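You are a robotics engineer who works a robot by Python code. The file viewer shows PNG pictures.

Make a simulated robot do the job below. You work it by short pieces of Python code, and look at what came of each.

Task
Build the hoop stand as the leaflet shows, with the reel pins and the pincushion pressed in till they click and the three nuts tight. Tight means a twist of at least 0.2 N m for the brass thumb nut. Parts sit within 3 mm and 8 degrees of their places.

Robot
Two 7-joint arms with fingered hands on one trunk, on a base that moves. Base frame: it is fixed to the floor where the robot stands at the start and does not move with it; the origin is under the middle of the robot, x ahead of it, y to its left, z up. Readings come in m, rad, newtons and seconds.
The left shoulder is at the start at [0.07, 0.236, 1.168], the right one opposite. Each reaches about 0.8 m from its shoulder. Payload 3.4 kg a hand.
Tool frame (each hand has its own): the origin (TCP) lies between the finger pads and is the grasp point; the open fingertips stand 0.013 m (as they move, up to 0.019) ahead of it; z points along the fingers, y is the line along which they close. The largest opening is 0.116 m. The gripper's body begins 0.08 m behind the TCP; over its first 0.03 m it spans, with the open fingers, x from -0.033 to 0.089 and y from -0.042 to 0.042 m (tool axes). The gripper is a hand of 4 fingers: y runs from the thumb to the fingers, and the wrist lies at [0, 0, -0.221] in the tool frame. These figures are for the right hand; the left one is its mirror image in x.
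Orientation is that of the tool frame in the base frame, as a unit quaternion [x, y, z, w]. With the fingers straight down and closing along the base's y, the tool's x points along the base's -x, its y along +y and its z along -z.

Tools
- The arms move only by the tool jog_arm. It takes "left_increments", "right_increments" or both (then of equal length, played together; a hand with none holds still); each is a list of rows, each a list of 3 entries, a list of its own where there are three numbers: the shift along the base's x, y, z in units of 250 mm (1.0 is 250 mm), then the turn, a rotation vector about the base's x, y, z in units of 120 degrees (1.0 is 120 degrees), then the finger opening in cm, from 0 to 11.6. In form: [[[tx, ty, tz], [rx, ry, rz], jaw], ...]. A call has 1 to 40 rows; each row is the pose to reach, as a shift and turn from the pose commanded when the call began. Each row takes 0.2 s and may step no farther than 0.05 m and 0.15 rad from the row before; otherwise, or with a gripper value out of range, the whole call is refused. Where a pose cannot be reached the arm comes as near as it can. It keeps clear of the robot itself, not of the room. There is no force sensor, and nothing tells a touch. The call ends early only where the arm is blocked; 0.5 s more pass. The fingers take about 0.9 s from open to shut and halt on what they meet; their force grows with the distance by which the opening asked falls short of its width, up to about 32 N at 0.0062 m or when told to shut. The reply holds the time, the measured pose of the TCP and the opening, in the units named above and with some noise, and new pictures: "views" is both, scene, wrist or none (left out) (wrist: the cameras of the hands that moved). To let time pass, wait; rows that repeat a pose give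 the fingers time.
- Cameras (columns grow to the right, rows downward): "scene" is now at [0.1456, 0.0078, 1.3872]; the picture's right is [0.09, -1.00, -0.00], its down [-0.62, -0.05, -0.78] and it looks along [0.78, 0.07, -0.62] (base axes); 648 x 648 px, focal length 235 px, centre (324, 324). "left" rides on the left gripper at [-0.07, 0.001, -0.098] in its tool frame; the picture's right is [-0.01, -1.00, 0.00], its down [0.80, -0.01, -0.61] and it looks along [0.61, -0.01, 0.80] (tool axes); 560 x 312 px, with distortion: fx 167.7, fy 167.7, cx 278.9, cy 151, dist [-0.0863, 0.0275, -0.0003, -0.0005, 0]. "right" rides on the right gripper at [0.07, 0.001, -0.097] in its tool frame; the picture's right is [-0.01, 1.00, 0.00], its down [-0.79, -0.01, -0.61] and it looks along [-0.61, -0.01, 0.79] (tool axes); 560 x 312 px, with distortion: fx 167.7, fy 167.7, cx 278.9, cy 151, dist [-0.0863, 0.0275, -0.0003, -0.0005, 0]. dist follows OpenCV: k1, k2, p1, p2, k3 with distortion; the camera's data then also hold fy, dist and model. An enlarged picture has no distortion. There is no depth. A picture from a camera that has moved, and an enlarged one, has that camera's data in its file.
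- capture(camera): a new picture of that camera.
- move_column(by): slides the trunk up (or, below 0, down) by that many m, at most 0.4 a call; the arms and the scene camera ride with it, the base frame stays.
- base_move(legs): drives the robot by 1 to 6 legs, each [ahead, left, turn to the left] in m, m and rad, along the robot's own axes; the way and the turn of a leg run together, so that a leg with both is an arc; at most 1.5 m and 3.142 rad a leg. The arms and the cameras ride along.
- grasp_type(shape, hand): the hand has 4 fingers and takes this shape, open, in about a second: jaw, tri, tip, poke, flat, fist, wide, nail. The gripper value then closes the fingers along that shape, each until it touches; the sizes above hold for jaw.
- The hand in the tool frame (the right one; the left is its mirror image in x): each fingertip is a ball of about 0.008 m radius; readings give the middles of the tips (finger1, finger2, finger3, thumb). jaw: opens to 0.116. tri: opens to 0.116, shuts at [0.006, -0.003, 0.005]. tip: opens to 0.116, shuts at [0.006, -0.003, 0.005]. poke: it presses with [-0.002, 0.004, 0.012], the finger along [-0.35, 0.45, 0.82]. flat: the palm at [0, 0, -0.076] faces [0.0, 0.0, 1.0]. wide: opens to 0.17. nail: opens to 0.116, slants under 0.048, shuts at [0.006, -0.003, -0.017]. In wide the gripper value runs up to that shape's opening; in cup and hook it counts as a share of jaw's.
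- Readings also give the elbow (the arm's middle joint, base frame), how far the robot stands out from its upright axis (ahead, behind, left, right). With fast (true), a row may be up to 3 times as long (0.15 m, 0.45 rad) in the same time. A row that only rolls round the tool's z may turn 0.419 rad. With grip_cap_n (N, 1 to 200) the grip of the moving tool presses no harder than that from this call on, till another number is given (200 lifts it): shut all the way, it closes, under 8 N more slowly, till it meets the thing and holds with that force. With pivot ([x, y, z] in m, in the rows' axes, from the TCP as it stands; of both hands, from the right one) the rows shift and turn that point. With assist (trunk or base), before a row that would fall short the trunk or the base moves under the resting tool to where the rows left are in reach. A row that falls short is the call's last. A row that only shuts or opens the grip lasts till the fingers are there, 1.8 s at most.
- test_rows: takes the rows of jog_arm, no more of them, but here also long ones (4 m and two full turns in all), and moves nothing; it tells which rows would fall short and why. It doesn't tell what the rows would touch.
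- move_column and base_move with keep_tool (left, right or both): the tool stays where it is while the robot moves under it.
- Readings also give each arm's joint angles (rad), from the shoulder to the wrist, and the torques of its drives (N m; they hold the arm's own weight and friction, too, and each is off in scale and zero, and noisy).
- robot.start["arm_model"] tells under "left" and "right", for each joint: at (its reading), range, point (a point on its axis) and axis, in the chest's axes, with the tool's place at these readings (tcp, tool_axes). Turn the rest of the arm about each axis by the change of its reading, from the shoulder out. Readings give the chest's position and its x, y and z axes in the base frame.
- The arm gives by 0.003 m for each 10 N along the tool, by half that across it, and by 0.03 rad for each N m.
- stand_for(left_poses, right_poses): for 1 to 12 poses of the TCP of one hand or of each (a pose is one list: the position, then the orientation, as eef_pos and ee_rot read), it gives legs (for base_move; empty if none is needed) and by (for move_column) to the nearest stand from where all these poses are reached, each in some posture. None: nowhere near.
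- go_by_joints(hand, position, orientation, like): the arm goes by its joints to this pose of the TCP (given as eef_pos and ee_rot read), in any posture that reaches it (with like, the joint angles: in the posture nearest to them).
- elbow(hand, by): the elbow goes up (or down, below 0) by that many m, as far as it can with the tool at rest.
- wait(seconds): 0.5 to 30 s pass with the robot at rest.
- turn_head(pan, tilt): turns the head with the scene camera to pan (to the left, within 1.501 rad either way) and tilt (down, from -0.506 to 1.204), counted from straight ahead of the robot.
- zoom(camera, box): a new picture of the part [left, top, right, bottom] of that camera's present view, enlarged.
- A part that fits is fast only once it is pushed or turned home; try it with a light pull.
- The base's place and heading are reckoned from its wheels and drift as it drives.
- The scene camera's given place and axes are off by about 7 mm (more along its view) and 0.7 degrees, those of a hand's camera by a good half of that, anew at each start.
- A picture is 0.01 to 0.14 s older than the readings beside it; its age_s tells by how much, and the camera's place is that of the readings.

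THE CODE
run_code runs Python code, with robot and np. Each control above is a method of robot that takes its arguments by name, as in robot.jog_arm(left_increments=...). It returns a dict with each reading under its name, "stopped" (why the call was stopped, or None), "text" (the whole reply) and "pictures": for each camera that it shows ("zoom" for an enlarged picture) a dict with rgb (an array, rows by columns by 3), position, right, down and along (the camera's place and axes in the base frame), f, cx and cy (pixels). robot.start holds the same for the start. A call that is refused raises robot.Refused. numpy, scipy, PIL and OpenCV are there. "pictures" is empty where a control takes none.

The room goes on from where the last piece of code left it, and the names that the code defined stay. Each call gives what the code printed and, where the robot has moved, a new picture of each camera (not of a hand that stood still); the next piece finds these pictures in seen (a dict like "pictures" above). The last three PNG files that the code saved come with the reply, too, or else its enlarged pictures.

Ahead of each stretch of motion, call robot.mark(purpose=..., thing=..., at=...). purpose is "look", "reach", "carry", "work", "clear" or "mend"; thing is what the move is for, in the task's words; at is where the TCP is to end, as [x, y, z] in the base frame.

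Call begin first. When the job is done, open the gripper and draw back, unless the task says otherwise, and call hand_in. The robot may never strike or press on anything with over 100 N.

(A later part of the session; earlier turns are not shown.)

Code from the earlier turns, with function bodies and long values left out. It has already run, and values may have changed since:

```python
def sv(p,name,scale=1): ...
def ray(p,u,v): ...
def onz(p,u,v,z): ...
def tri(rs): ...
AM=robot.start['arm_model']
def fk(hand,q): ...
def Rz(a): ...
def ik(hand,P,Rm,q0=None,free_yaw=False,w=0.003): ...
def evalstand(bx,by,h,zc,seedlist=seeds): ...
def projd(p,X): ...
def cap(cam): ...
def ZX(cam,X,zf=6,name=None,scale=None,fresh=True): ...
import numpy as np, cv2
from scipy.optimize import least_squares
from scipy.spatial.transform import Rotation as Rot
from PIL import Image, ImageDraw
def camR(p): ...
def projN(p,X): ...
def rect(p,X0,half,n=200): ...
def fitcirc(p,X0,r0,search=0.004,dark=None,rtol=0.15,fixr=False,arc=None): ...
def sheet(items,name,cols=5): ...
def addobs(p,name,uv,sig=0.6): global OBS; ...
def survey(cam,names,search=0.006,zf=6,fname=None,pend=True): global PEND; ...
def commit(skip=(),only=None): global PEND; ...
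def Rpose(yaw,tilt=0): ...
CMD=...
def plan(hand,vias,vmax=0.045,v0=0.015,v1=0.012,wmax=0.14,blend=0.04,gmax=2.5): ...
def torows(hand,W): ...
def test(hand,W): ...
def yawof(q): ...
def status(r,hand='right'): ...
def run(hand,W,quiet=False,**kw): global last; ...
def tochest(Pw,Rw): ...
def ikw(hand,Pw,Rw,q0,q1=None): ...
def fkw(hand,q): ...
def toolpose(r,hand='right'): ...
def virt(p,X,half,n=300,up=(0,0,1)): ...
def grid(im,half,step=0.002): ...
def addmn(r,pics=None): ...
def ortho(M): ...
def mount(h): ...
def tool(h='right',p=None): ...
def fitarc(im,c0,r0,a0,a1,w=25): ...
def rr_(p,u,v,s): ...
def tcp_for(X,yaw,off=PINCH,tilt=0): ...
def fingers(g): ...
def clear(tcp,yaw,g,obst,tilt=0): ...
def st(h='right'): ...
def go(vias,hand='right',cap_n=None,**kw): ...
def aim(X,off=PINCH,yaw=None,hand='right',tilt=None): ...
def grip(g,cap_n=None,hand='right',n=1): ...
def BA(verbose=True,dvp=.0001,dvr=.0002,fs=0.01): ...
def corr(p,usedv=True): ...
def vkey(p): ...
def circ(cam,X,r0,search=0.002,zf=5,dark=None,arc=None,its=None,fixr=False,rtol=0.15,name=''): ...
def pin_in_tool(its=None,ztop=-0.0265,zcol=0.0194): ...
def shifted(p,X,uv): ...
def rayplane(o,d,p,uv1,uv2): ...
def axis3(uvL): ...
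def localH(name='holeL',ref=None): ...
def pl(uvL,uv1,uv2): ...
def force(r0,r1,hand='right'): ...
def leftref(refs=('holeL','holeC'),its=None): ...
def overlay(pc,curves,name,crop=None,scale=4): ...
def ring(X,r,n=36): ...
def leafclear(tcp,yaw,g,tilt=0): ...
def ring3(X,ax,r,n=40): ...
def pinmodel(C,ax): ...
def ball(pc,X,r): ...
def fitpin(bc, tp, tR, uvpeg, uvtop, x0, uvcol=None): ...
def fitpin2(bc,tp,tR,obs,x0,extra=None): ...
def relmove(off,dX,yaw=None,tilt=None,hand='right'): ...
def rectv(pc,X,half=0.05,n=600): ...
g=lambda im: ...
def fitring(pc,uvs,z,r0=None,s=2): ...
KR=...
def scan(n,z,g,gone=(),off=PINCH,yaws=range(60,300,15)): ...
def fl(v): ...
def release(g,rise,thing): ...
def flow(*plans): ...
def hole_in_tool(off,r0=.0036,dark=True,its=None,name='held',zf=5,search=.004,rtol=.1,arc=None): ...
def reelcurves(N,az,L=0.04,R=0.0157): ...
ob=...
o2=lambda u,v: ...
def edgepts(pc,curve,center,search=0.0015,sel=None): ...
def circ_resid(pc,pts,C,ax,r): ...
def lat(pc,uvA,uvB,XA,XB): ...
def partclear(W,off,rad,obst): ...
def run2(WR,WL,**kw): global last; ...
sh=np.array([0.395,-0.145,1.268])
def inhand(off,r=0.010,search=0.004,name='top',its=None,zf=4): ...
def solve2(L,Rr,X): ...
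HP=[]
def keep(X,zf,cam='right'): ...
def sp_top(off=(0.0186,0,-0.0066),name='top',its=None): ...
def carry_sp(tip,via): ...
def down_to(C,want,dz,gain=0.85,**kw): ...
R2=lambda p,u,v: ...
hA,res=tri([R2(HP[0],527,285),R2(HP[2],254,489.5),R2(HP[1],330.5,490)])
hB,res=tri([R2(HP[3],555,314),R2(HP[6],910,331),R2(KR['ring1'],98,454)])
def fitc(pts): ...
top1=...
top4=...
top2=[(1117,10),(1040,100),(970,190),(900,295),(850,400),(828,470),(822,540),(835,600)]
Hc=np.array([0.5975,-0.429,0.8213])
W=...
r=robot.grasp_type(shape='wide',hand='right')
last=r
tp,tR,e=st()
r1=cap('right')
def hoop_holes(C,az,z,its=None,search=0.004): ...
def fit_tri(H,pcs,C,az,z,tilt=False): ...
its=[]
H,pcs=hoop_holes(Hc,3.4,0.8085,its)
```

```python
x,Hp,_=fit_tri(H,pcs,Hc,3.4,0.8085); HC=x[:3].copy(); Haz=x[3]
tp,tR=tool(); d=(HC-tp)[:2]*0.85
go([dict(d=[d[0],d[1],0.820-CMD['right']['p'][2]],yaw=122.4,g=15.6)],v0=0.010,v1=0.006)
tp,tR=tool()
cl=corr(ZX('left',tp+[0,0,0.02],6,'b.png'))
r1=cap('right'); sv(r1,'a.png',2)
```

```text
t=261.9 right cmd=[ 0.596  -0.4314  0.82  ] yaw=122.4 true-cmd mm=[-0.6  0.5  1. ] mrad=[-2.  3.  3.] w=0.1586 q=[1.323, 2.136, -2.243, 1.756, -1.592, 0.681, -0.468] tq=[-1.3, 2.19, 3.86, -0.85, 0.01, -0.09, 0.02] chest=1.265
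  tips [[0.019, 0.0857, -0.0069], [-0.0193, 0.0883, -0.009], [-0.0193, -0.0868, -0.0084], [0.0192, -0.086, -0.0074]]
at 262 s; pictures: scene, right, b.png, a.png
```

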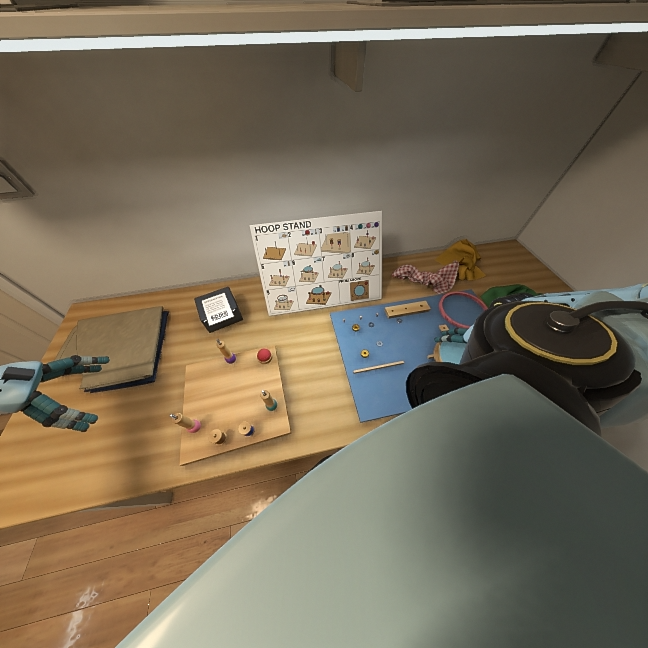

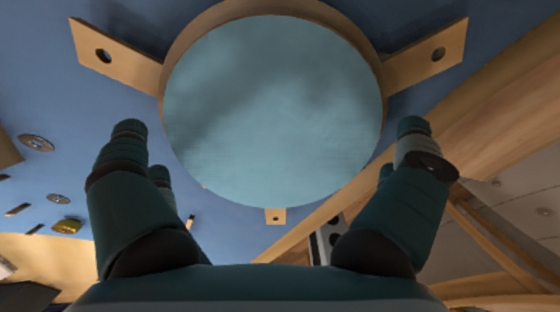

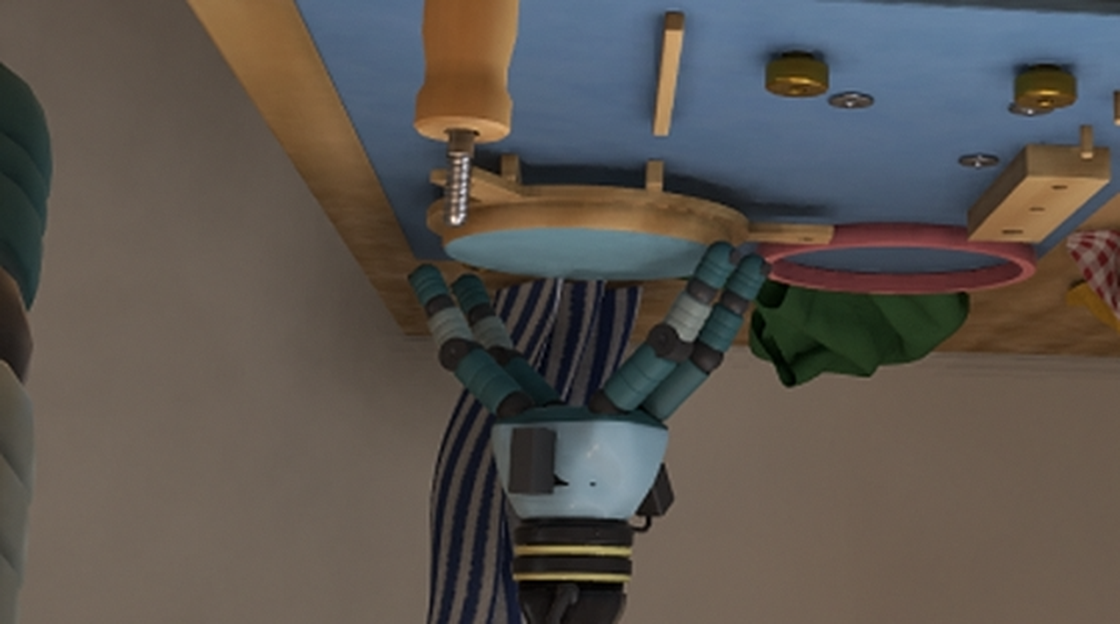

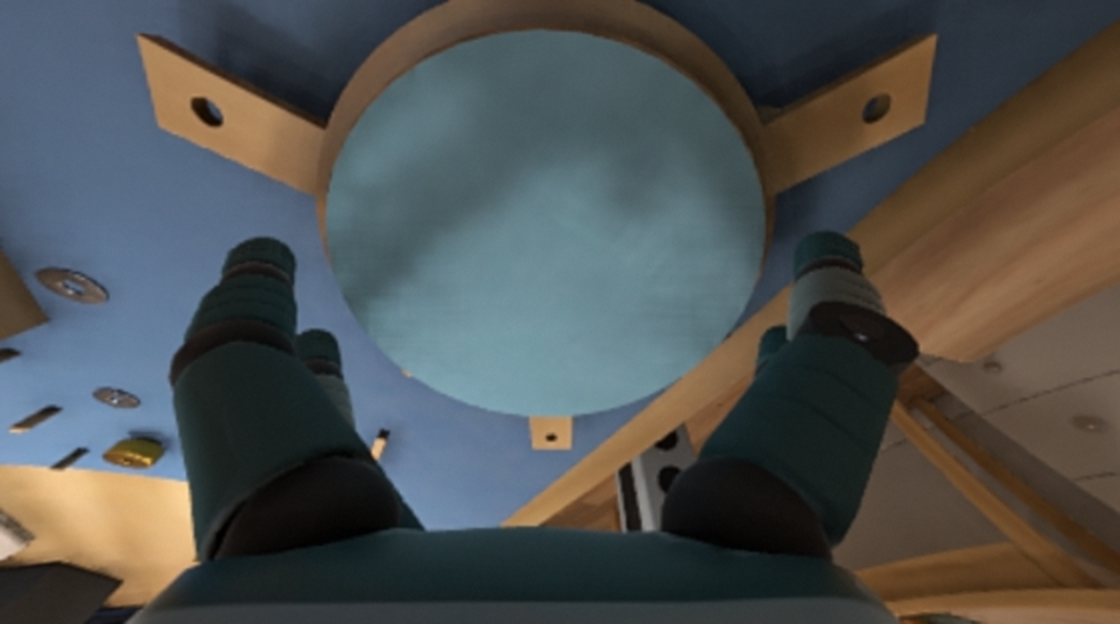

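```python
def hoop_now(C,az,z,name=None,search=0.004):
    its=[]; H,pcs=hoop_holes(C,az,z,its,search)
    if name: sheet(its,name)
    x,Hp,res=fit_tri(H,pcs,C,az,z,True)
    tp,tR=tool('right'); tps=[tool('right')[0]]
    rel=tR.T@(x[:3]-tp); print('t',last['time_s'],'hoop',x[:4].round(4),'tilt deg',np.degrees(x[4:]).round(2),'in tool',(rel*1000).round(2),'rel az',round(x[3]-np.degrees(np.arctan2(tR[1,0],tR[0,0]))%360%120,2))
    return x,Hp,rel
x,Hp,rel=hoop_now(HC,Haz,HC[2],'a.png')
tp,tR=tool(); d=(x[:3]-tp); print(d*1000)
dz=d[2]+0.0084-0.0042
print(dz)
go([dict(d=[d[0]*0.7,d[1]*0.7,dz])],vmax=0.005,v0=0.005,v1=0.004)
x,Hp,rel=hoop_now(x[:3],x[3],x[2])
r0=last
grip(12.0,cap_n=5); print(force(r0,last))
x,Hp,rel=hoop_now(x[:3],x[3],x[2])
cl=corr(ZX('left',tp+[0,0,0.02],6,'b.png'))
```

```text
h0 [ 0.7103 -0.4261  0.8066] r 3.97 [0.05 1.  ]
h1 [ 0.5333 -0.333   0.8066] r 3.94 [0.07 1.  ]
h2 [ 0.5413 -0.5331  0.8066] r 3.91 [0.04 1.  ]
t 261.9 hoop [ 0.5953 -0.4309  0.8071  2.336 ] tilt deg [-0.07  0.15] in tool [ 0.    0.06 13.87] rel az -60.26
[ -0.0878  -0.06   -13.8651]
-0.009665126544140739
t=262.8 right cmd=[ 0.5959 -0.4315  0.8103] yaw=122.4 true-cmd mm=[-0.8  0.9 -0.6] mrad=[-1.  2.  4.] w=0.1586 q=[1.337, 2.105, -2.285, 1.728, -1.587, 0.649, -0.464] tq=[-1.25, 1.83, 3.89, -0.88, -0.07, -0.08, 0.07] chest=1.265
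  tips [[0.019, 0.0857, -0.0069], [-0.0187, 0.0867, -0.0076], [-0.0193, -0.0868, -0.0084], [0.0187, -0.0862, -0.0076]]
h0 [ 0.7091 -0.4265  0.8071] r 3.93 [0.05 1.  ]
h1 [ 0.5345 -0.3348  0.8071] r 3.9 [0.06 0.99]
h2 [ 0.5428 -0.5319  0.8071] r 3.85 [0.05 1.  ]
t 262.8 hoop [ 0.5952 -0.4305  0.806   2.367 ] tilt deg [0.06 0.05] in tool [-0.02 -0.04  3.68] rel az -60.28
t=263.9 right cmd=[ 0.5959 -0.4315  0.8103] yaw=122.4 true-cmd mm=[-1.4  0.2  1.1] mrad=[-5. -0.  4.] w=0.1374 q=[1.333, 2.107, -2.279, 1.731, -1.588, 0.651, -0.463] tq=[-1.72, 1.19, 3.69, -0.01, 0.01, -0.14, 0.1] chest=1.2641
  tips [[0.0191, 0.0794, -0.0031], [-0.0194, 0.0795, -0.0028], [-0.0197, -0.0773, -0.0022], [0.0191, -0.0782, -0.0016]]
[ 0.1  1.2 -2. ]
h0 [ 0.7094 -0.4265  0.806 ] r 3.99 [0.05 1.  ]
h1 [ 0.5328 -0.3341  0.806 ] r 3.91 [0.06 1.  ]
h2 [ 0.5406 -0.5334  0.806 ] r 3.91 [0.03 1.  ]
t 263.9 hoop [ 0.5943 -0.4314  0.8063  2.3296] tilt deg [-0.1  -0.02] in tool [-0.01  0.25  5.22] rel az -60.31
at 264 s; pictures: scene, right, a.png, b.png
```

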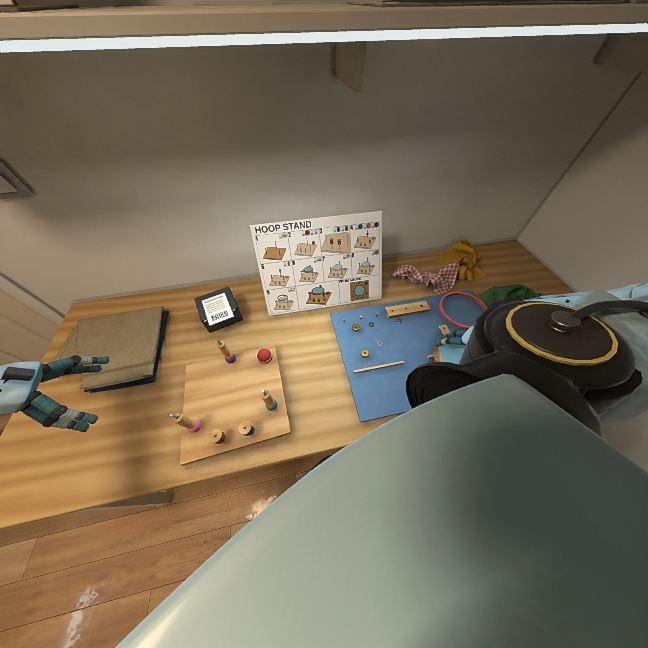

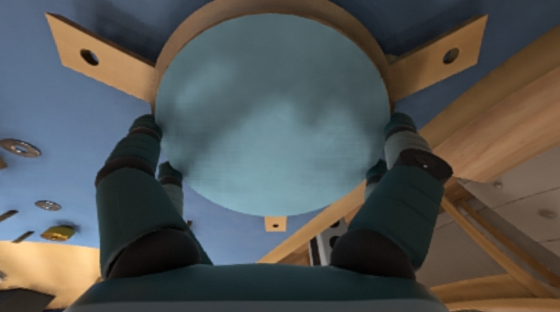

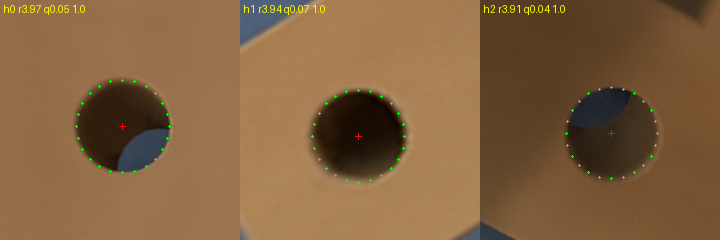

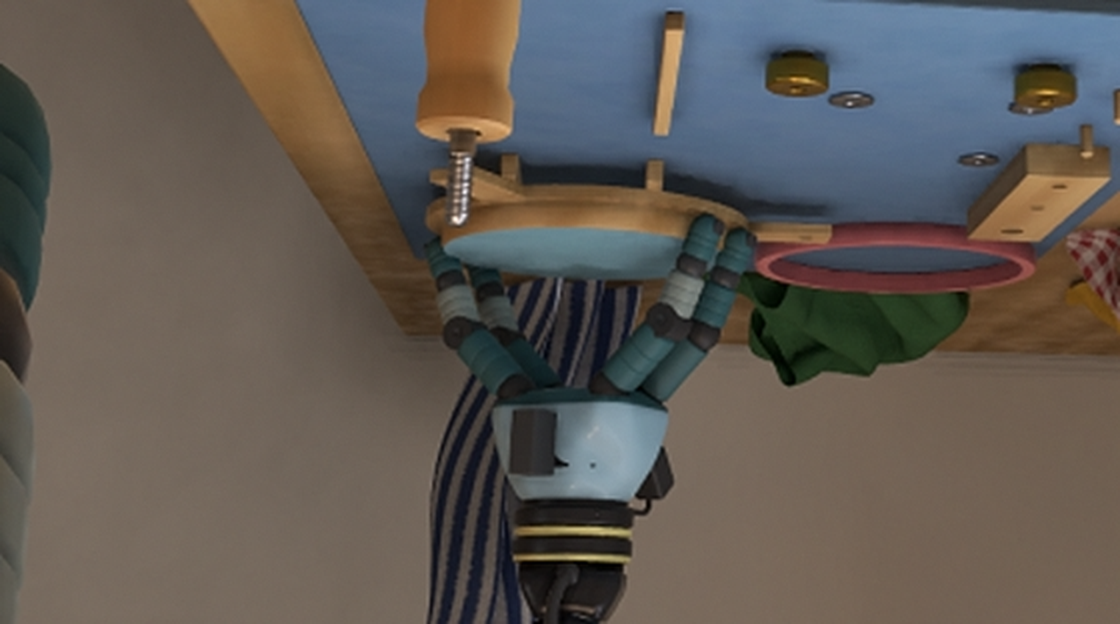

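```python
robot.mark(purpose="carry",thing="hoop",at=[0.5966,0.2512,0.909])
r0=last
go([dict(d=[0,0,0.018])],vmax=0.005,v0=0.004,v1=0.005); print(force(r0,last))
x,Hp,rel=hoop_now(x[:3],x[3],x[2]+0.016,'a.png',0.005)
cl=corr(ZX('left',tp+[0,0,0.02],6,'b.png'))
```

```text
t=265.4 right cmd=[ 0.5959 -0.4315  0.8283] yaw=122.4 true-cmd mm=[-0.   1.9  1.3] mrad=[-3.  3.  3.] w=0.1113 q=[1.295, 2.154, -2.203, 1.778, -1.588, 0.698, -0.469] tq=[-2.26, 2.72, 3.65, 0.16, 0.05, -0.01, -0.04] chest=1.2641
  tips [[0.019, 0.0659, 0.0038], [-0.0189, 0.066, 0.0025], [-0.02, -0.0675, 0.0025], [0.0184, -0.0674, 0.0026]]
[-1.   0.   3.2]
h0 [ 0.7062 -0.4277  0.8223] r 5.01 [0.09 0.39]
h1 [ 0.5378 -0.3391  0.8223] r 5.01 [0.2  0.75]
h2 [ 0.5439 -0.53    0.8223] r 3.8 [0.1  0.72]
t 265.4 hoop [ 0.5949 -0.4294  0.8181  2.281 ] tilt deg [-0.54  0.32] in tool [-0.65  0.71 11.59] rel az -60.3
at 265 s; pictures: scene, right, a.png, b.png
```

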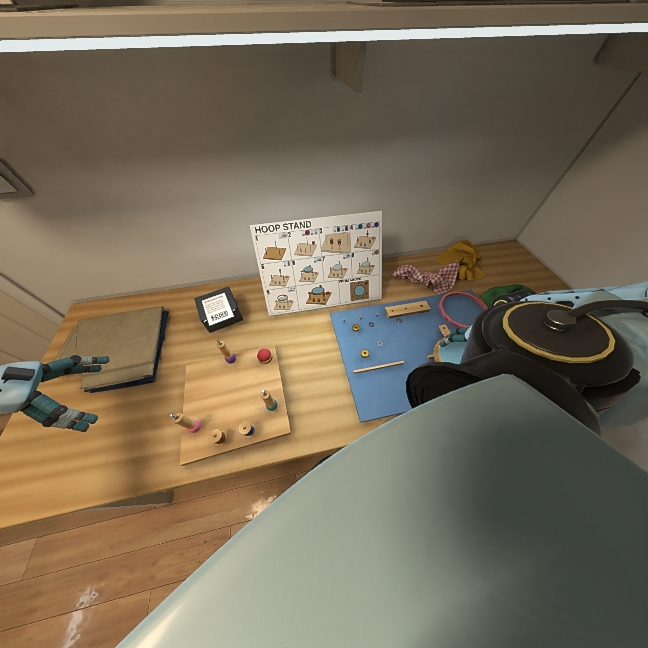

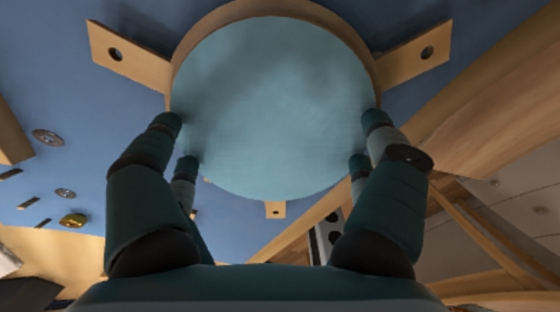

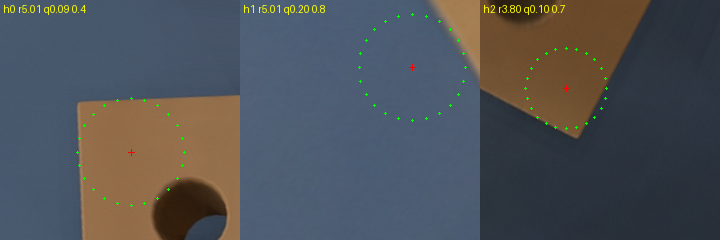

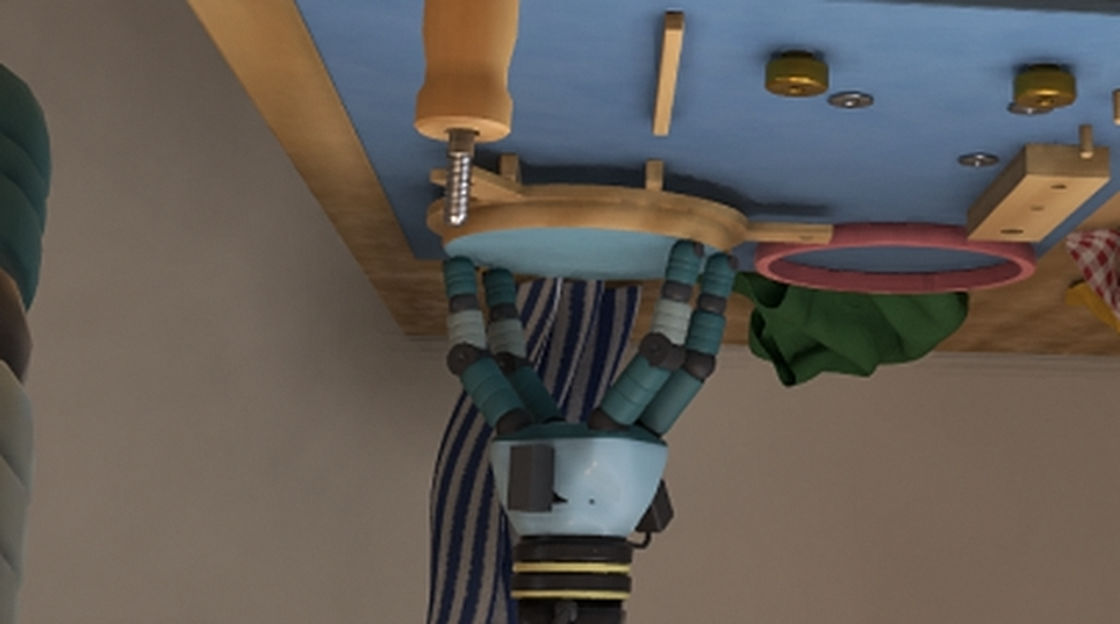

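```python
x,Hp,rel=hoop_now(HC,Haz,0.8065,None,0.004)
base1=[(715,0),(640,130),(585,260),(558,370),(554,440),(567,505),(600,555)]
base2=[(830,60),(770,170),(715,270),(682,370),(675,440),(683,500),(715,570)]
fl1=[(668,0),(590,140),(530,270),(505,350),(505,490),(530,545),(580,585),(650,610)]
fl2=[(757,0),(690,120),(640,215),(617,265),(575,480),(583,550),(625,615)]
cA=np.array([0.5975,-0.4290])
for z in (0.8065,0.8085):
    for nm,L in (('base',[(HP[1],base1),(HP[2],base2)]),('flange',[(HP[1],fl1),(HP[2],fl2)])):
        print(z,nm,[np.round([np.linalg.norm(onz(p,u/2,v/2,z)[:2]-cA)*1000 for u,v in pts],1) for p,pts in L])
for z in (0.818,0.820,0.822): print(z,'top',[np.round([np.linalg.norm(onz(p,u/2,v/2,z)[:2]-cA)*1000 for u,v in pts],1) for p,pts in [(HP[1],top1),(HP[2],top2)]])
zr=corr(ZX('right',x[:3]+Rpose(122.4)@np.array([0.075,0,0]),2.2,'a.png'))
cl=corr(ZX('left',x[:3],6))
im=Image.fromarray(np.asarray(cl['rgb']).astype(np.uint8)).crop((190,110,410,200)).resize((1320,540),Image.BICUBIC).rotate(180); im.save('b.png')
overlay(zr,[ring3(x[:3],[0,0,1],0.084,200),ring3(x[:3],[0,0,1],0.076,200),ring3(x[:3]+[0,0,0.0135],[0,0,1],0.074,200)],'c.png',260,2)
```

```text
h0 [ 0.7111 -0.4247  0.8065] r 3.98 [0.05 1.  ]
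h1 [ 0.5339 -0.3314  0.8065] r 3.97 [0.05 1.  ]
h2 [ 0.5418 -0.5317  0.8065] r 3.92 [0.04 1.  ]
t 265.4 hoop [ 0.5959 -0.4295  0.8071  2.2889] tilt deg [-0.05  0.11] in tool [-0.06 -0.06 22.55] rel az -60.29
0.8065 base [array([75.5, 74.2, 73.1, 72.9, 73.7, 75.2, 77.1]), array([73. , 72.7, 73.6, 74.2, 74.6, 75. , 76.3])]
0.8065 flange [array([82.1, 81.2, 81.9, 82.7, 83.6, 84.2, 84. , 84.4]), array([82.5, 82.2, 82.6, 82.8, 83.6, 84.7, 85.4])]
0.8085 base [array([77.1, 75.9, 74.7, 74.3, 74.8, 75.9, 77.2]), array([75.5, 75.1, 75.8, 76.1, 76.1, 76.2, 76.8])]
0.8085 flange [array([83.6, 82.8, 83.4, 84.1, 84.4, 84.7, 83.9, 83.6]), array([84.9, 84.5, 84.7, 84.9, 85. , 85.7, 85.7])]
0.818 top [array([69.9, 69.9, 70.3, 70.8, 71. , 71.7, 73.5, 74.8, 75.7, 76.8, 78.5, 79.8, 80.9]), array([68.7, 69.1, 69.6, 70.3, 71. , 71.7, 72.6, 73.8])]
0.82 top [array([71.7, 71.8, 72.2, 72.6, 72.6, 72.9, 74.1, 74.8, 75.1, 75.4, 76.3, 77. , 77.5]), array([71.7, 72. , 72.4, 72.9, 73.2, 73.6, 74. , 74.6])]
0.822 top [array([73.5, 73.6, 74.1, 74.4, 74.2, 74.1, 74.8, 74.9, 74.6, 74.1, 74.2, 74.3, 74.3]), array([74.7, 75. , 75.3, 75.6, 75.6, 75.6, 75.6, 75.6])]
at 265 s; pictures: a.png, b.png, c.png
```

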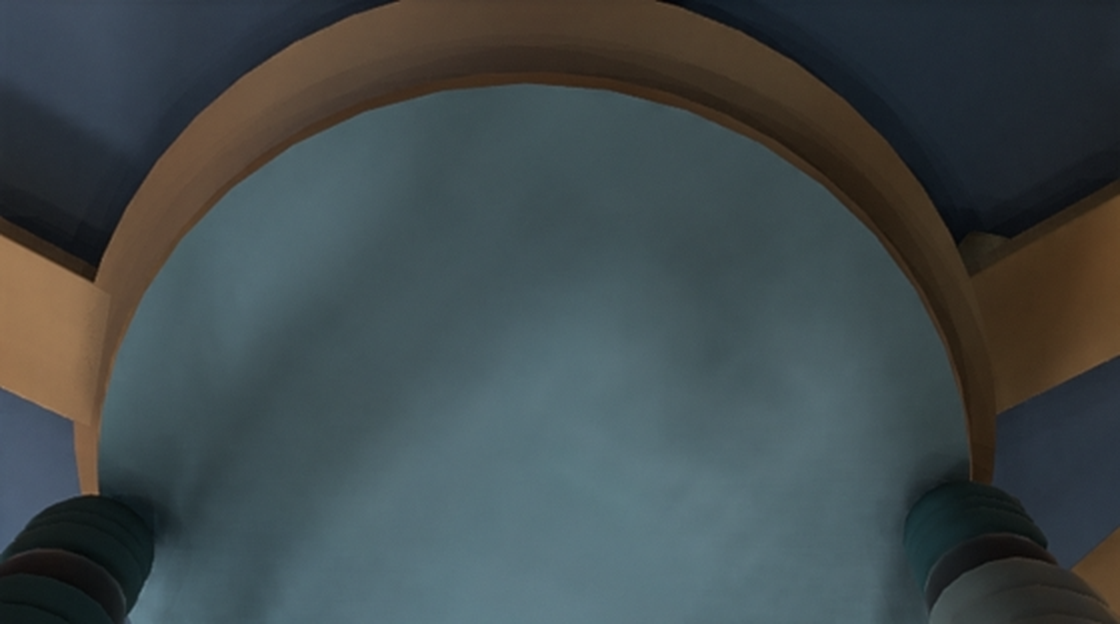

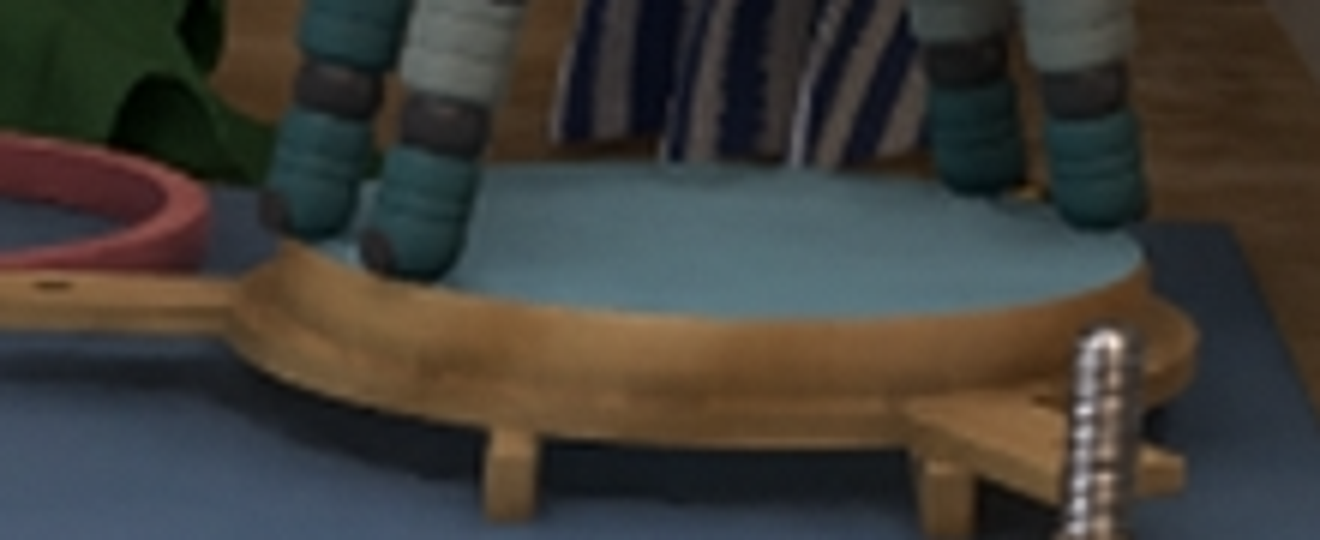

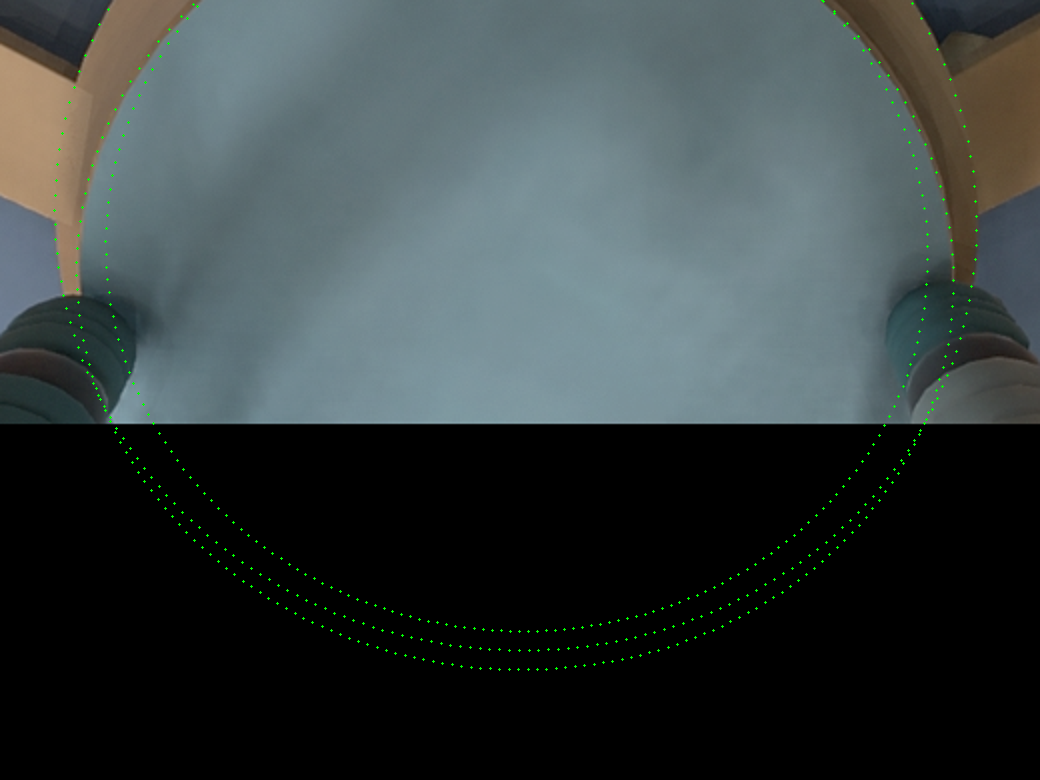

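```python
robot.mark(purpose="mend",thing="hoop",at=[0.596,-0.4315,0.8127])
c=CMD['right']; p0=c['p'].copy()
W=[np.r_[p0+[0,0,dz],c['yaw'],0,g] for dz,g in ((0,14.0),(0,15.4),(-0.002,15.4),(-0.007,15.4),(-0.012,15.4),(-0.0152,15.4))]
run('right',W,quiet=True); st()
x,Hp,rel=hoop_now(x[:3],x[3],0.8068)
r0=last
grip(12.0,cap_n=16); print(force(r0,last))
x,Hp,rel=hoop_now(x[:3],x[3],0.8068)
```

```text
t=268.1 right cmd=[ 0.5959 -0.4315  0.8131] yaw=122.4 true-cmd mm=[ 0.2  0.7 -0.5] mrad=[-2.  2.  5.] w=0.1534 q=[1.354, 2.115, -2.285, 1.733, -1.602, 0.665, -0.461] tq=[-1.19, 1.58, 3.9, -0.82, -0.02, -0.11, 0.01] chest=1.2664
  tips [[0.019, 0.0832, -0.0067], [-0.0187, 0.0846, -0.0063], [-0.0187, -0.0858, -0.0072], [0.0179, -0.0852, -0.0072]]
h0 [ 0.71   -0.4269  0.8068] r 3.93 [0.05 1.  ]
h1 [ 0.5347 -0.335   0.8068] r 3.89 [0.07 1.  ]
h2 [ 0.543  -0.5328  0.8068] r 3.86 [0.04 1.  ]
t 268.1 hoop [ 0.5958 -0.4312  0.8061  2.4073] tilt deg [-0.    0.08] in tool [0.19 0.53 6.53] rel az -60.3
t=269.2 right cmd=[ 0.5959 -0.4315  0.8131] yaw=122.4 true-cmd mm=[-0.6  2.   1.4] mrad=[-6.  2.  4.] w=0.1357 q=[1.351, 2.119, -2.276, 1.737, -1.602, 0.672, -0.461] tq=[-2.09, 1.25, 2.77, 0.37, 0.09, 0.03, 0.11] chest=1.2667
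  tips [[0.0188, 0.0774, -0.0017], [-0.019, 0.0773, -0.0022], [-0.0193, -0.0769, -0.0014], [0.0199, -0.0764, -0.0013]]
[-1.   1.5 -3.8]
h0 [ 0.709  -0.426   0.8068] r 3.93 [0.04 1.  ]
h1 [ 0.5349 -0.335   0.8068] r 3.87 [0.06 1.  ]
h2 [ 0.5426 -0.5314  0.8068] r 3.86 [0.04 1.  ]
t 269.2 hoop [ 0.5951 -0.43    0.8056  2.3539] tilt deg [-0.13  0.01] in tool [0.24 0.48 8.94] rel az -60.27
at 269 s; pictures: scene, right, 1150_zoom.png, 1152_zoom.png, 1154_zoom.png
```

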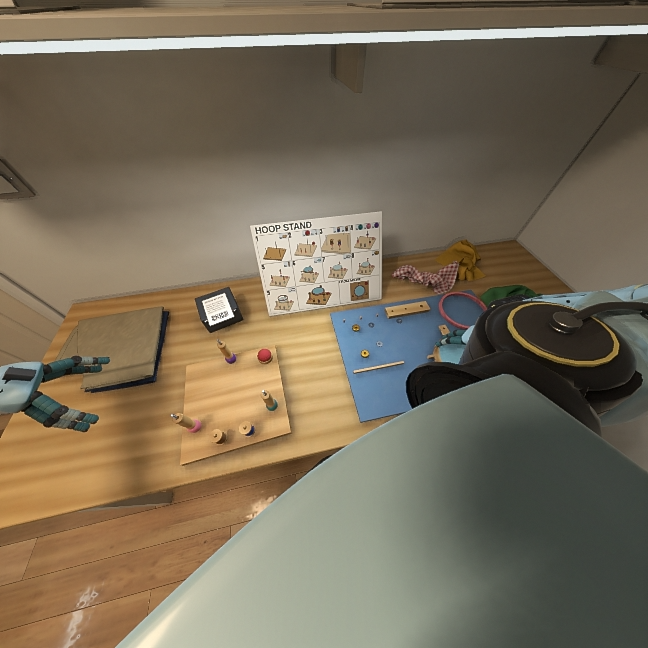

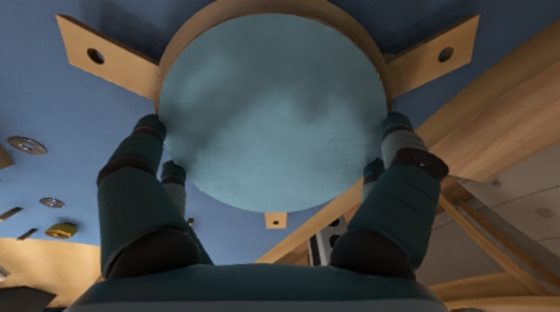

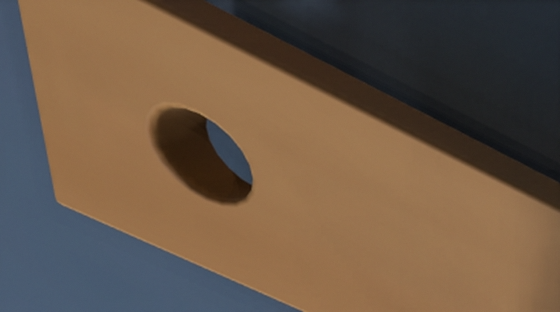

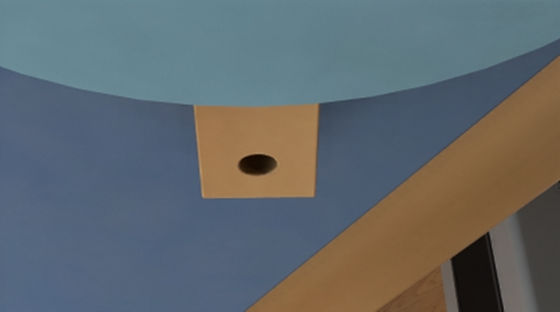

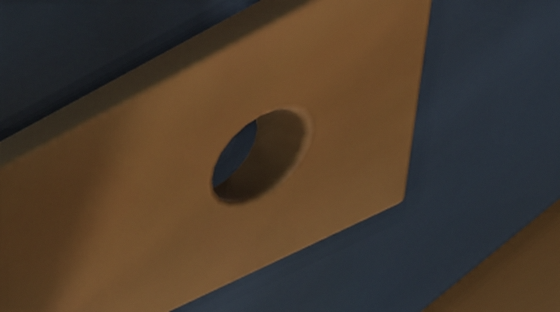

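```python
go([dict(d=[0,0,0.006])],vmax=0.003,v0=0.003,v1=0.003); print(force(r0,last))
x,Hp,rel=hoop_now(x[:3],x[3],0.8085,'a.png',0.004)
cl=corr(ZX('left',x[:3],6))
im=Image.fromarray(np.asarray(cl['rgb']).astype(np.uint8)).crop((190,110,410,220)).resize((1320,660),Image.BICUBIC).rotate(180); im.save('b.png')
```

```text
t=270.3 right cmd=[ 0.5959 -0.4315  0.8191] yaw=122.4 true-cmd mm=[ 2.5  2.5 11.6] mrad=[-8.  1.  4.] w=0.1081 q=[1.326, 2.149, -2.222, 1.766, -1.602, 0.709, -0.464] tq=[-3.36, 0.0, -2.64, 0.17, 0.03, -0.09, -0.01] chest=1.2675
  tips [[0.0193, 0.0592, 0.0057], [-0.0184, 0.0606, 0.0057], [-0.0189, -0.0612, 0.0045], [0.0189, -0.0604, 0.0051]]
[ -0.6   0.2 -28.8]
h0 [ 0.7116 -0.4275  0.8085] r 3.9 [0.05 1.  ]
h1 [ 0.5377 -0.3358  0.8085] r 3.89 [0.05 1.  ]
h2 [ 0.5457 -0.5324  0.8085] r 3.85 [0.03 1.  ]
t 270.3 hoop [ 0.5981 -0.4311  0.8069  2.3301] tilt deg [-0.02  0.18] in tool [ 1.52  1.4  23.92] rel az -60.3
at 270 s; pictures: scene, right, a.png, b.png
```

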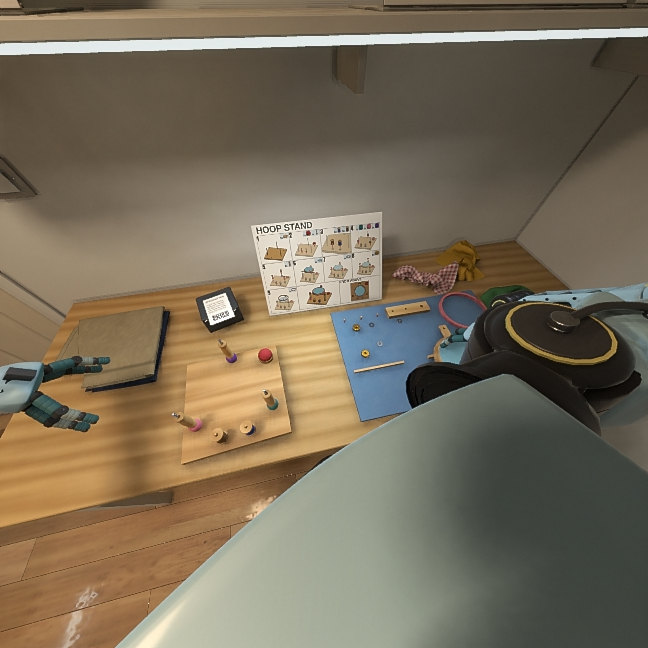

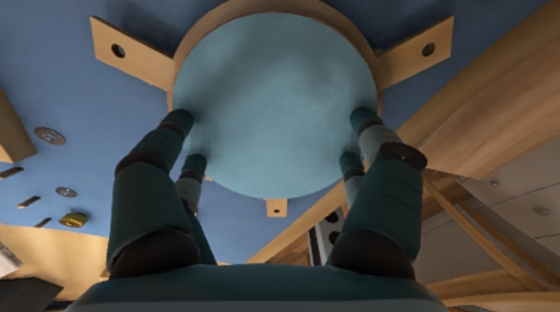

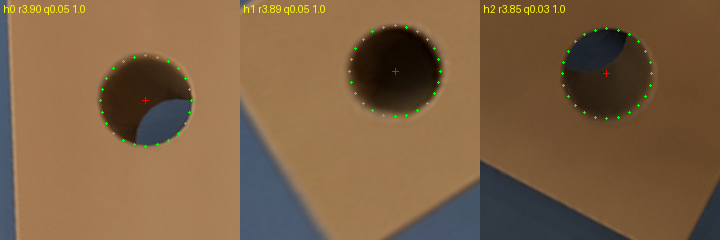

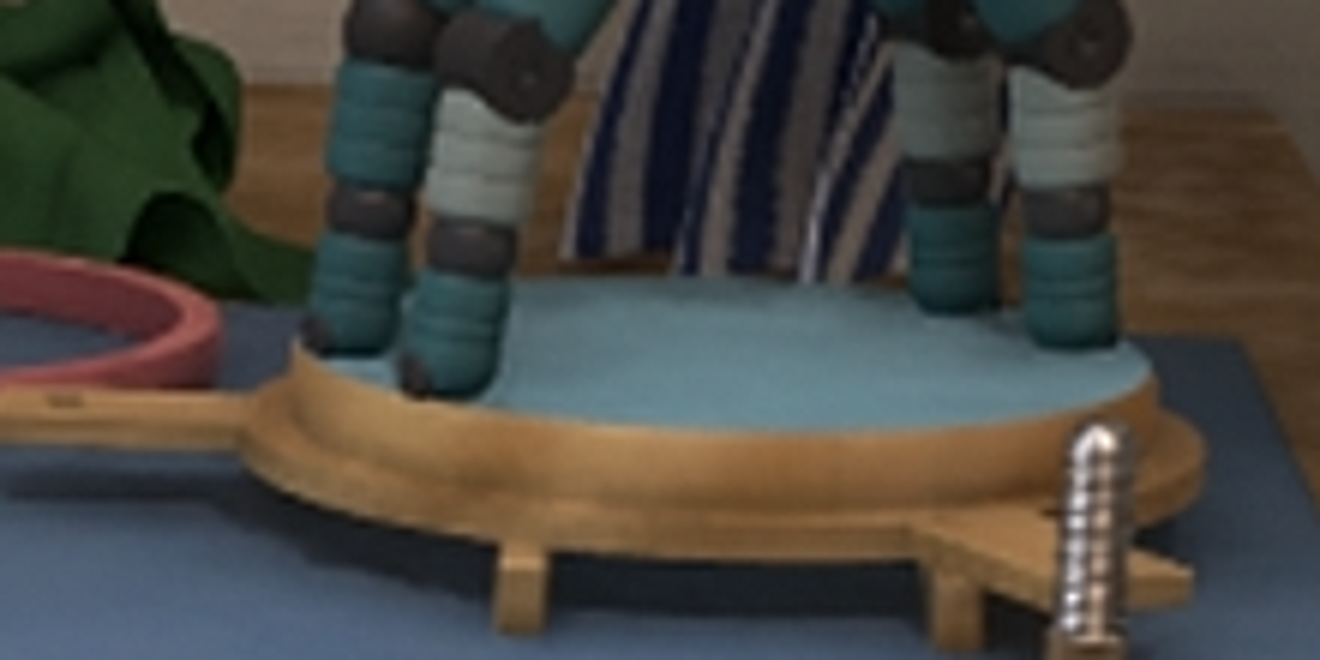

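```python
robot.mark(purpose="mend",thing="hoop",at=[0.596,-0.4315,0.875])
go([dict(d=[0,0,0.02],blend=0.005),dict(d=[0,0,0.04],g=11.0)],v0=0.008,v1=0.01)
x,Hp,rel=hoop_now([0.5975,-0.431],2.3,0.8068,'a.png')
HC=x[:3].copy(); Haz=x[3]
r1=cap('right'); sv(r1,'b.png',2)
print(last['text'])
```

```text
t=271.8 right cmd=[ 0.5959 -0.4315  0.8791] yaw=122.4 true-cmd mm=[0.1 2.2 2.2] mrad=[-1.  1.  4.] w=0.1099 q=[1.262, 2.288, -2.04, 1.888, -1.587, 0.84, -0.492] tq=[-2.73, 3.73, 5.09, -0.45, 0.07, 0.04, 0.0] chest=1.268
  tips [[0.0189, 0.0615, 0.0047], [-0.0195, 0.0616, 0.005], [-0.019, -0.0619, 0.0046], [0.019, -0.0624, 0.0057]]
h0 [ 0.7112 -0.4243  0.8068] r 3.98 [0.04 1.  ]
h1 [ 0.5335 -0.3311  0.8068] r 3.96 [0.06 1.  ]
h2 [ 0.542  -0.5317  0.8068] r 3.91 [0.04 1.  ]
t 271.8 hoop [ 0.5959 -0.4295  0.8079  2.4204] tilt deg [0.01 0.17] in tool [ 0.14  0.18 73.37] rel az -60.22
time_s: 271.8
left_eef_pos: [0.588, 0.4882, 0.9714]
left_ee_rot: [0.732, -0.611, 0.23, 0.195]
left_gripper_width: 0.1157
left_shape: jaw
left_fingertips: [[-0.0187, 0.0661, 0.005], [0.0192, 0.0663, 0.005], [0.0185, -0.0662, 0.0051], [-0.0194, -0.0664, 0.0052]]
left_joint angles: [1.255, 0.632, -1.34, 0.859, -1.182, 1.536, -0.183]
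left_joint torques: [13.87, 2.8, 5.0, 1.39, 0.4, 0.09, -0.15]
left_elbow: [0.2869, 0.4967, 1.2024]
right_eef_pos: [0.5972, -0.4301, 0.8795]
right_ee_rot: [0.877, -0.481, 0.0, 0.001]
right_gripper_width: 0.1099
right_shape: wide
right_fingertips: [[0.0189, 0.0615, 0.0047], [-0.0195, 0.0616, 0.005], [-0.019, -0.0619, 0.0046], [0.019, -0.0624, 0.0057]]
right_joint angles: [1.262, 2.288, -2.04, 1.888, -1.587, 0.84, -0.492]
right_joint torques: [-2.73, 3.73, 5.09, -0.45, 0.07, 0.04, 0.0]
right_elbow: [0.3673, -0.4182, 1.3014]
right joints allow a turn about the tool's z of: [3.491, -2.443]
trunk travel left (down, up): [-0.772, 0.168]
robot x, y, heading: [0.2161, 0.0229, 0.522]
stands out: [0.643, 0.263, 0.439, 0.679]
chest position: [0.2171, 0.0228, 1.268]
chest axes: [[0.8689, 0.4949, -0.0016], [-0.4949, 0.8689, 0.0008], [0.0018, 0.0001, 1.0]]
head pan, tilt: [-0.681, 0.948]
at 272 s; pictures: scene, right, left, a.png, b.png
```

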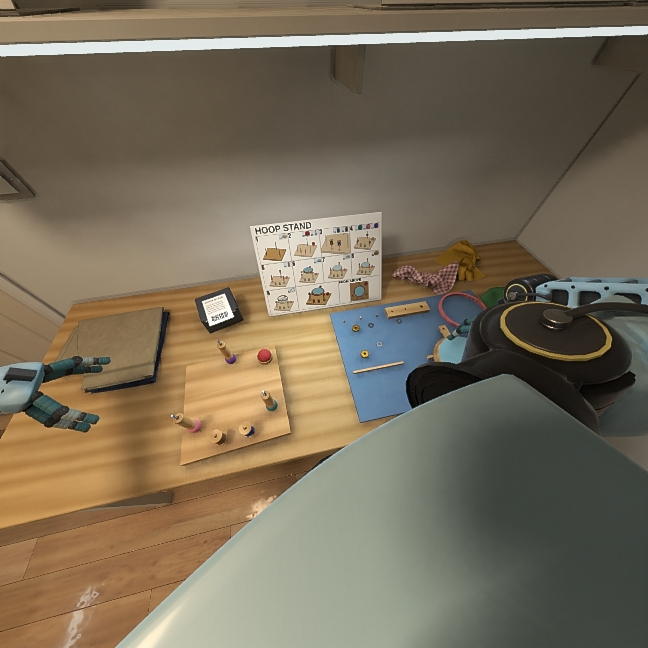

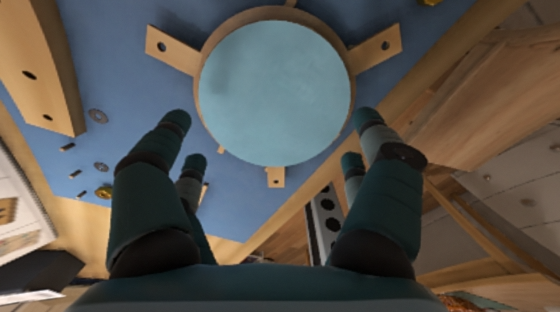

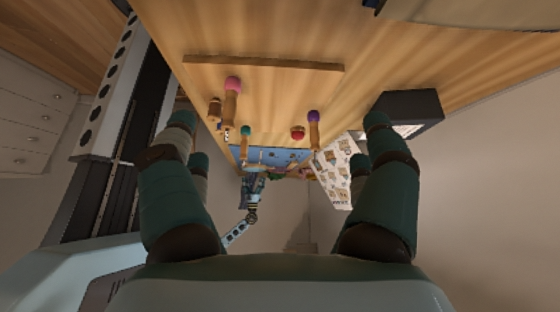

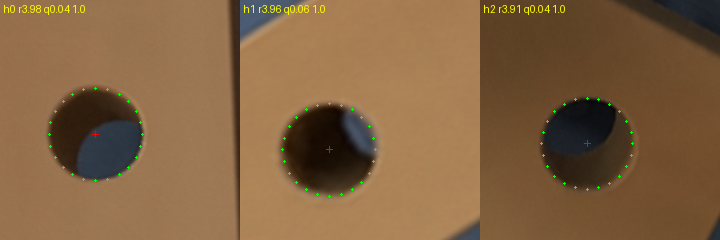

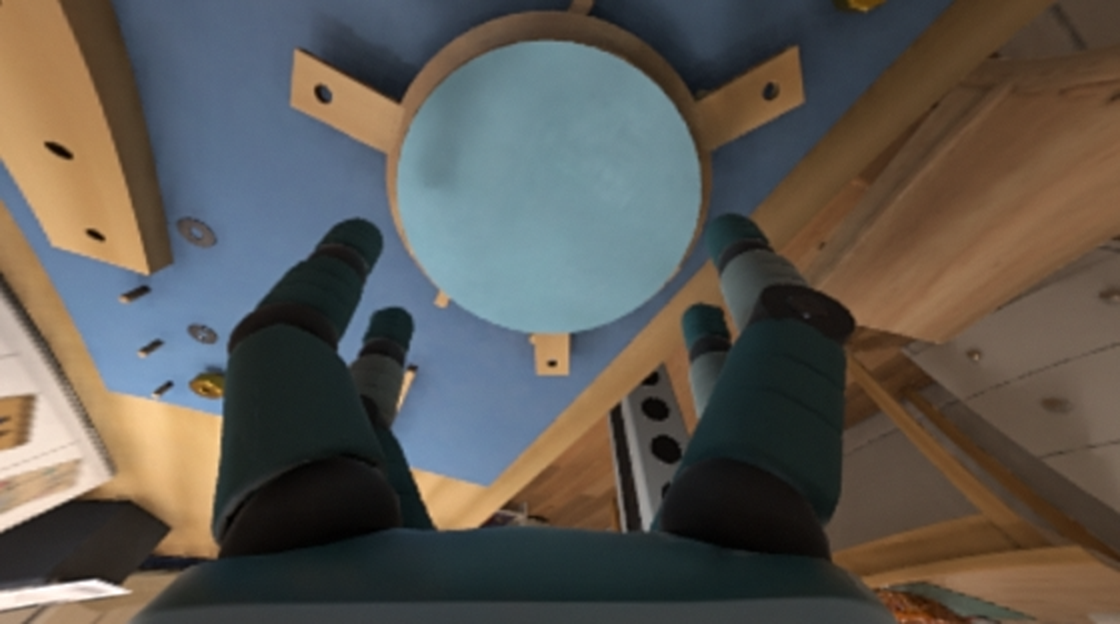

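```python
ez=np.array([0,0,1.])
def hookpose(C,az,side,s,zball,roll=45,g=0.05,camfar=True):
    """hand whose outer fingertips lie s from C along the axis az (left: +axis, right: -axis); returns TCP, R"""
    u=np.array([np.cos(np.radians(az)),np.sin(np.radians(az)),0]); o=u if side=='left' else -u
    r=np.radians(roll); zt=-o*np.sin(r)-ez*np.cos(r); yo=o*np.cos(r)-ez*np.sin(r)   # yo: toward the outer fingers
    yt=yo if camfar else -yo
    R=np.c_[np.cross(yt,zt),yt,zt]
    ball=np.array([C[0],C[1],0])+o*s+ez*zball
    return ball-yo*(g/2+0.008)-zt*0.005,R
RC=np.array([0.5966,0.2512])
q=lambda R:Rot.from_matrix(R).as_quat().tolist()
for roll in (45,35):
  for camfar in (True,):
    poses={h:[] for h in ('left','right')}
    for h in poses:
        for C,az,s,z in ((HC,92.4,0.10,0.797),(HC,92.4,0.08,0.93),(RC,96.1,0.08,0.93),(RC,96.1,0.10,0.88)):
            p,R=hookpose(C,az,h,s,z,roll,0.05,camfar); poses[h].append(p.tolist()+q(R))
        print(h,np.round(poses[h][0],3),R[:,0].round(2))
    r=robot.stand_for(left_poses=poses['left'],right_poses=poses['right']); print(roll,r['text'])
    r=robot.stand_for(left_poses=poses['left'][:2],right_poses=poses['right'][:2]); print(roll,'pick',r['text'])
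    r=robot.stand_for(left_poses=poses['left'][2:],right_poses=poses['right'][2:]); print(roll,'place',r['text'])
print(AM['left']['range'],AM['right']['range'])
```

```text
left [ 0.593 -0.349  0.824 -0.019  0.924 -0.383  0.008] [-0.99 -0.11  0.  ]
right [ 0.599 -0.51   0.824  0.924  0.019 -0.008 -0.383] [0.99 0.11 0.  ]
45 legs: [[0.0, -0.075, 0.0], [0.0, 0.0, -0.524]]
by: -0.2
45 pick legs: [[-0.075, -0.15, 0.0], [0.0, 0.0, -0.524]]
by: -0.1
45 place legs: [[0.075, 0.0, 0.0]]
by: 0.0
left [ 0.593 -0.354  0.82  -0.02   0.954 -0.301  0.006] [-0.99 -0.11  0.  ]
right [ 0.599 -0.505  0.82   0.954  0.02  -0.006 -0.301] [0.99 0.11 0.  ]
35 legs: [[-0.075, -0.15, 0.0], [0.0, 0.0, -0.262]]
by: -0.2
35 pick legs: [[-0.075, -0.15, 0.0], [0.0, 0.0, -0.524]]
by: -0.1
35 place legs: []
by: -0.1
[[-1.15192, 2.96706], [-0.40143, 2.56563], [-2.56563, 2.56563], [0.03491, 2.51327], [-2.86234, 2.86234], [-2.00713, 2.00713], [-3.00197, 3.00197]] [[-1.15192, 2.96706], [-0.40143, 2.56563], [-2.56563, 2.56563], [0.03491, 2.51327], [-2.86234, 2.86234], [-2.00713, 2.00713], [-3.00197, 3.00197]]
at 272 s; pictures: scene
```

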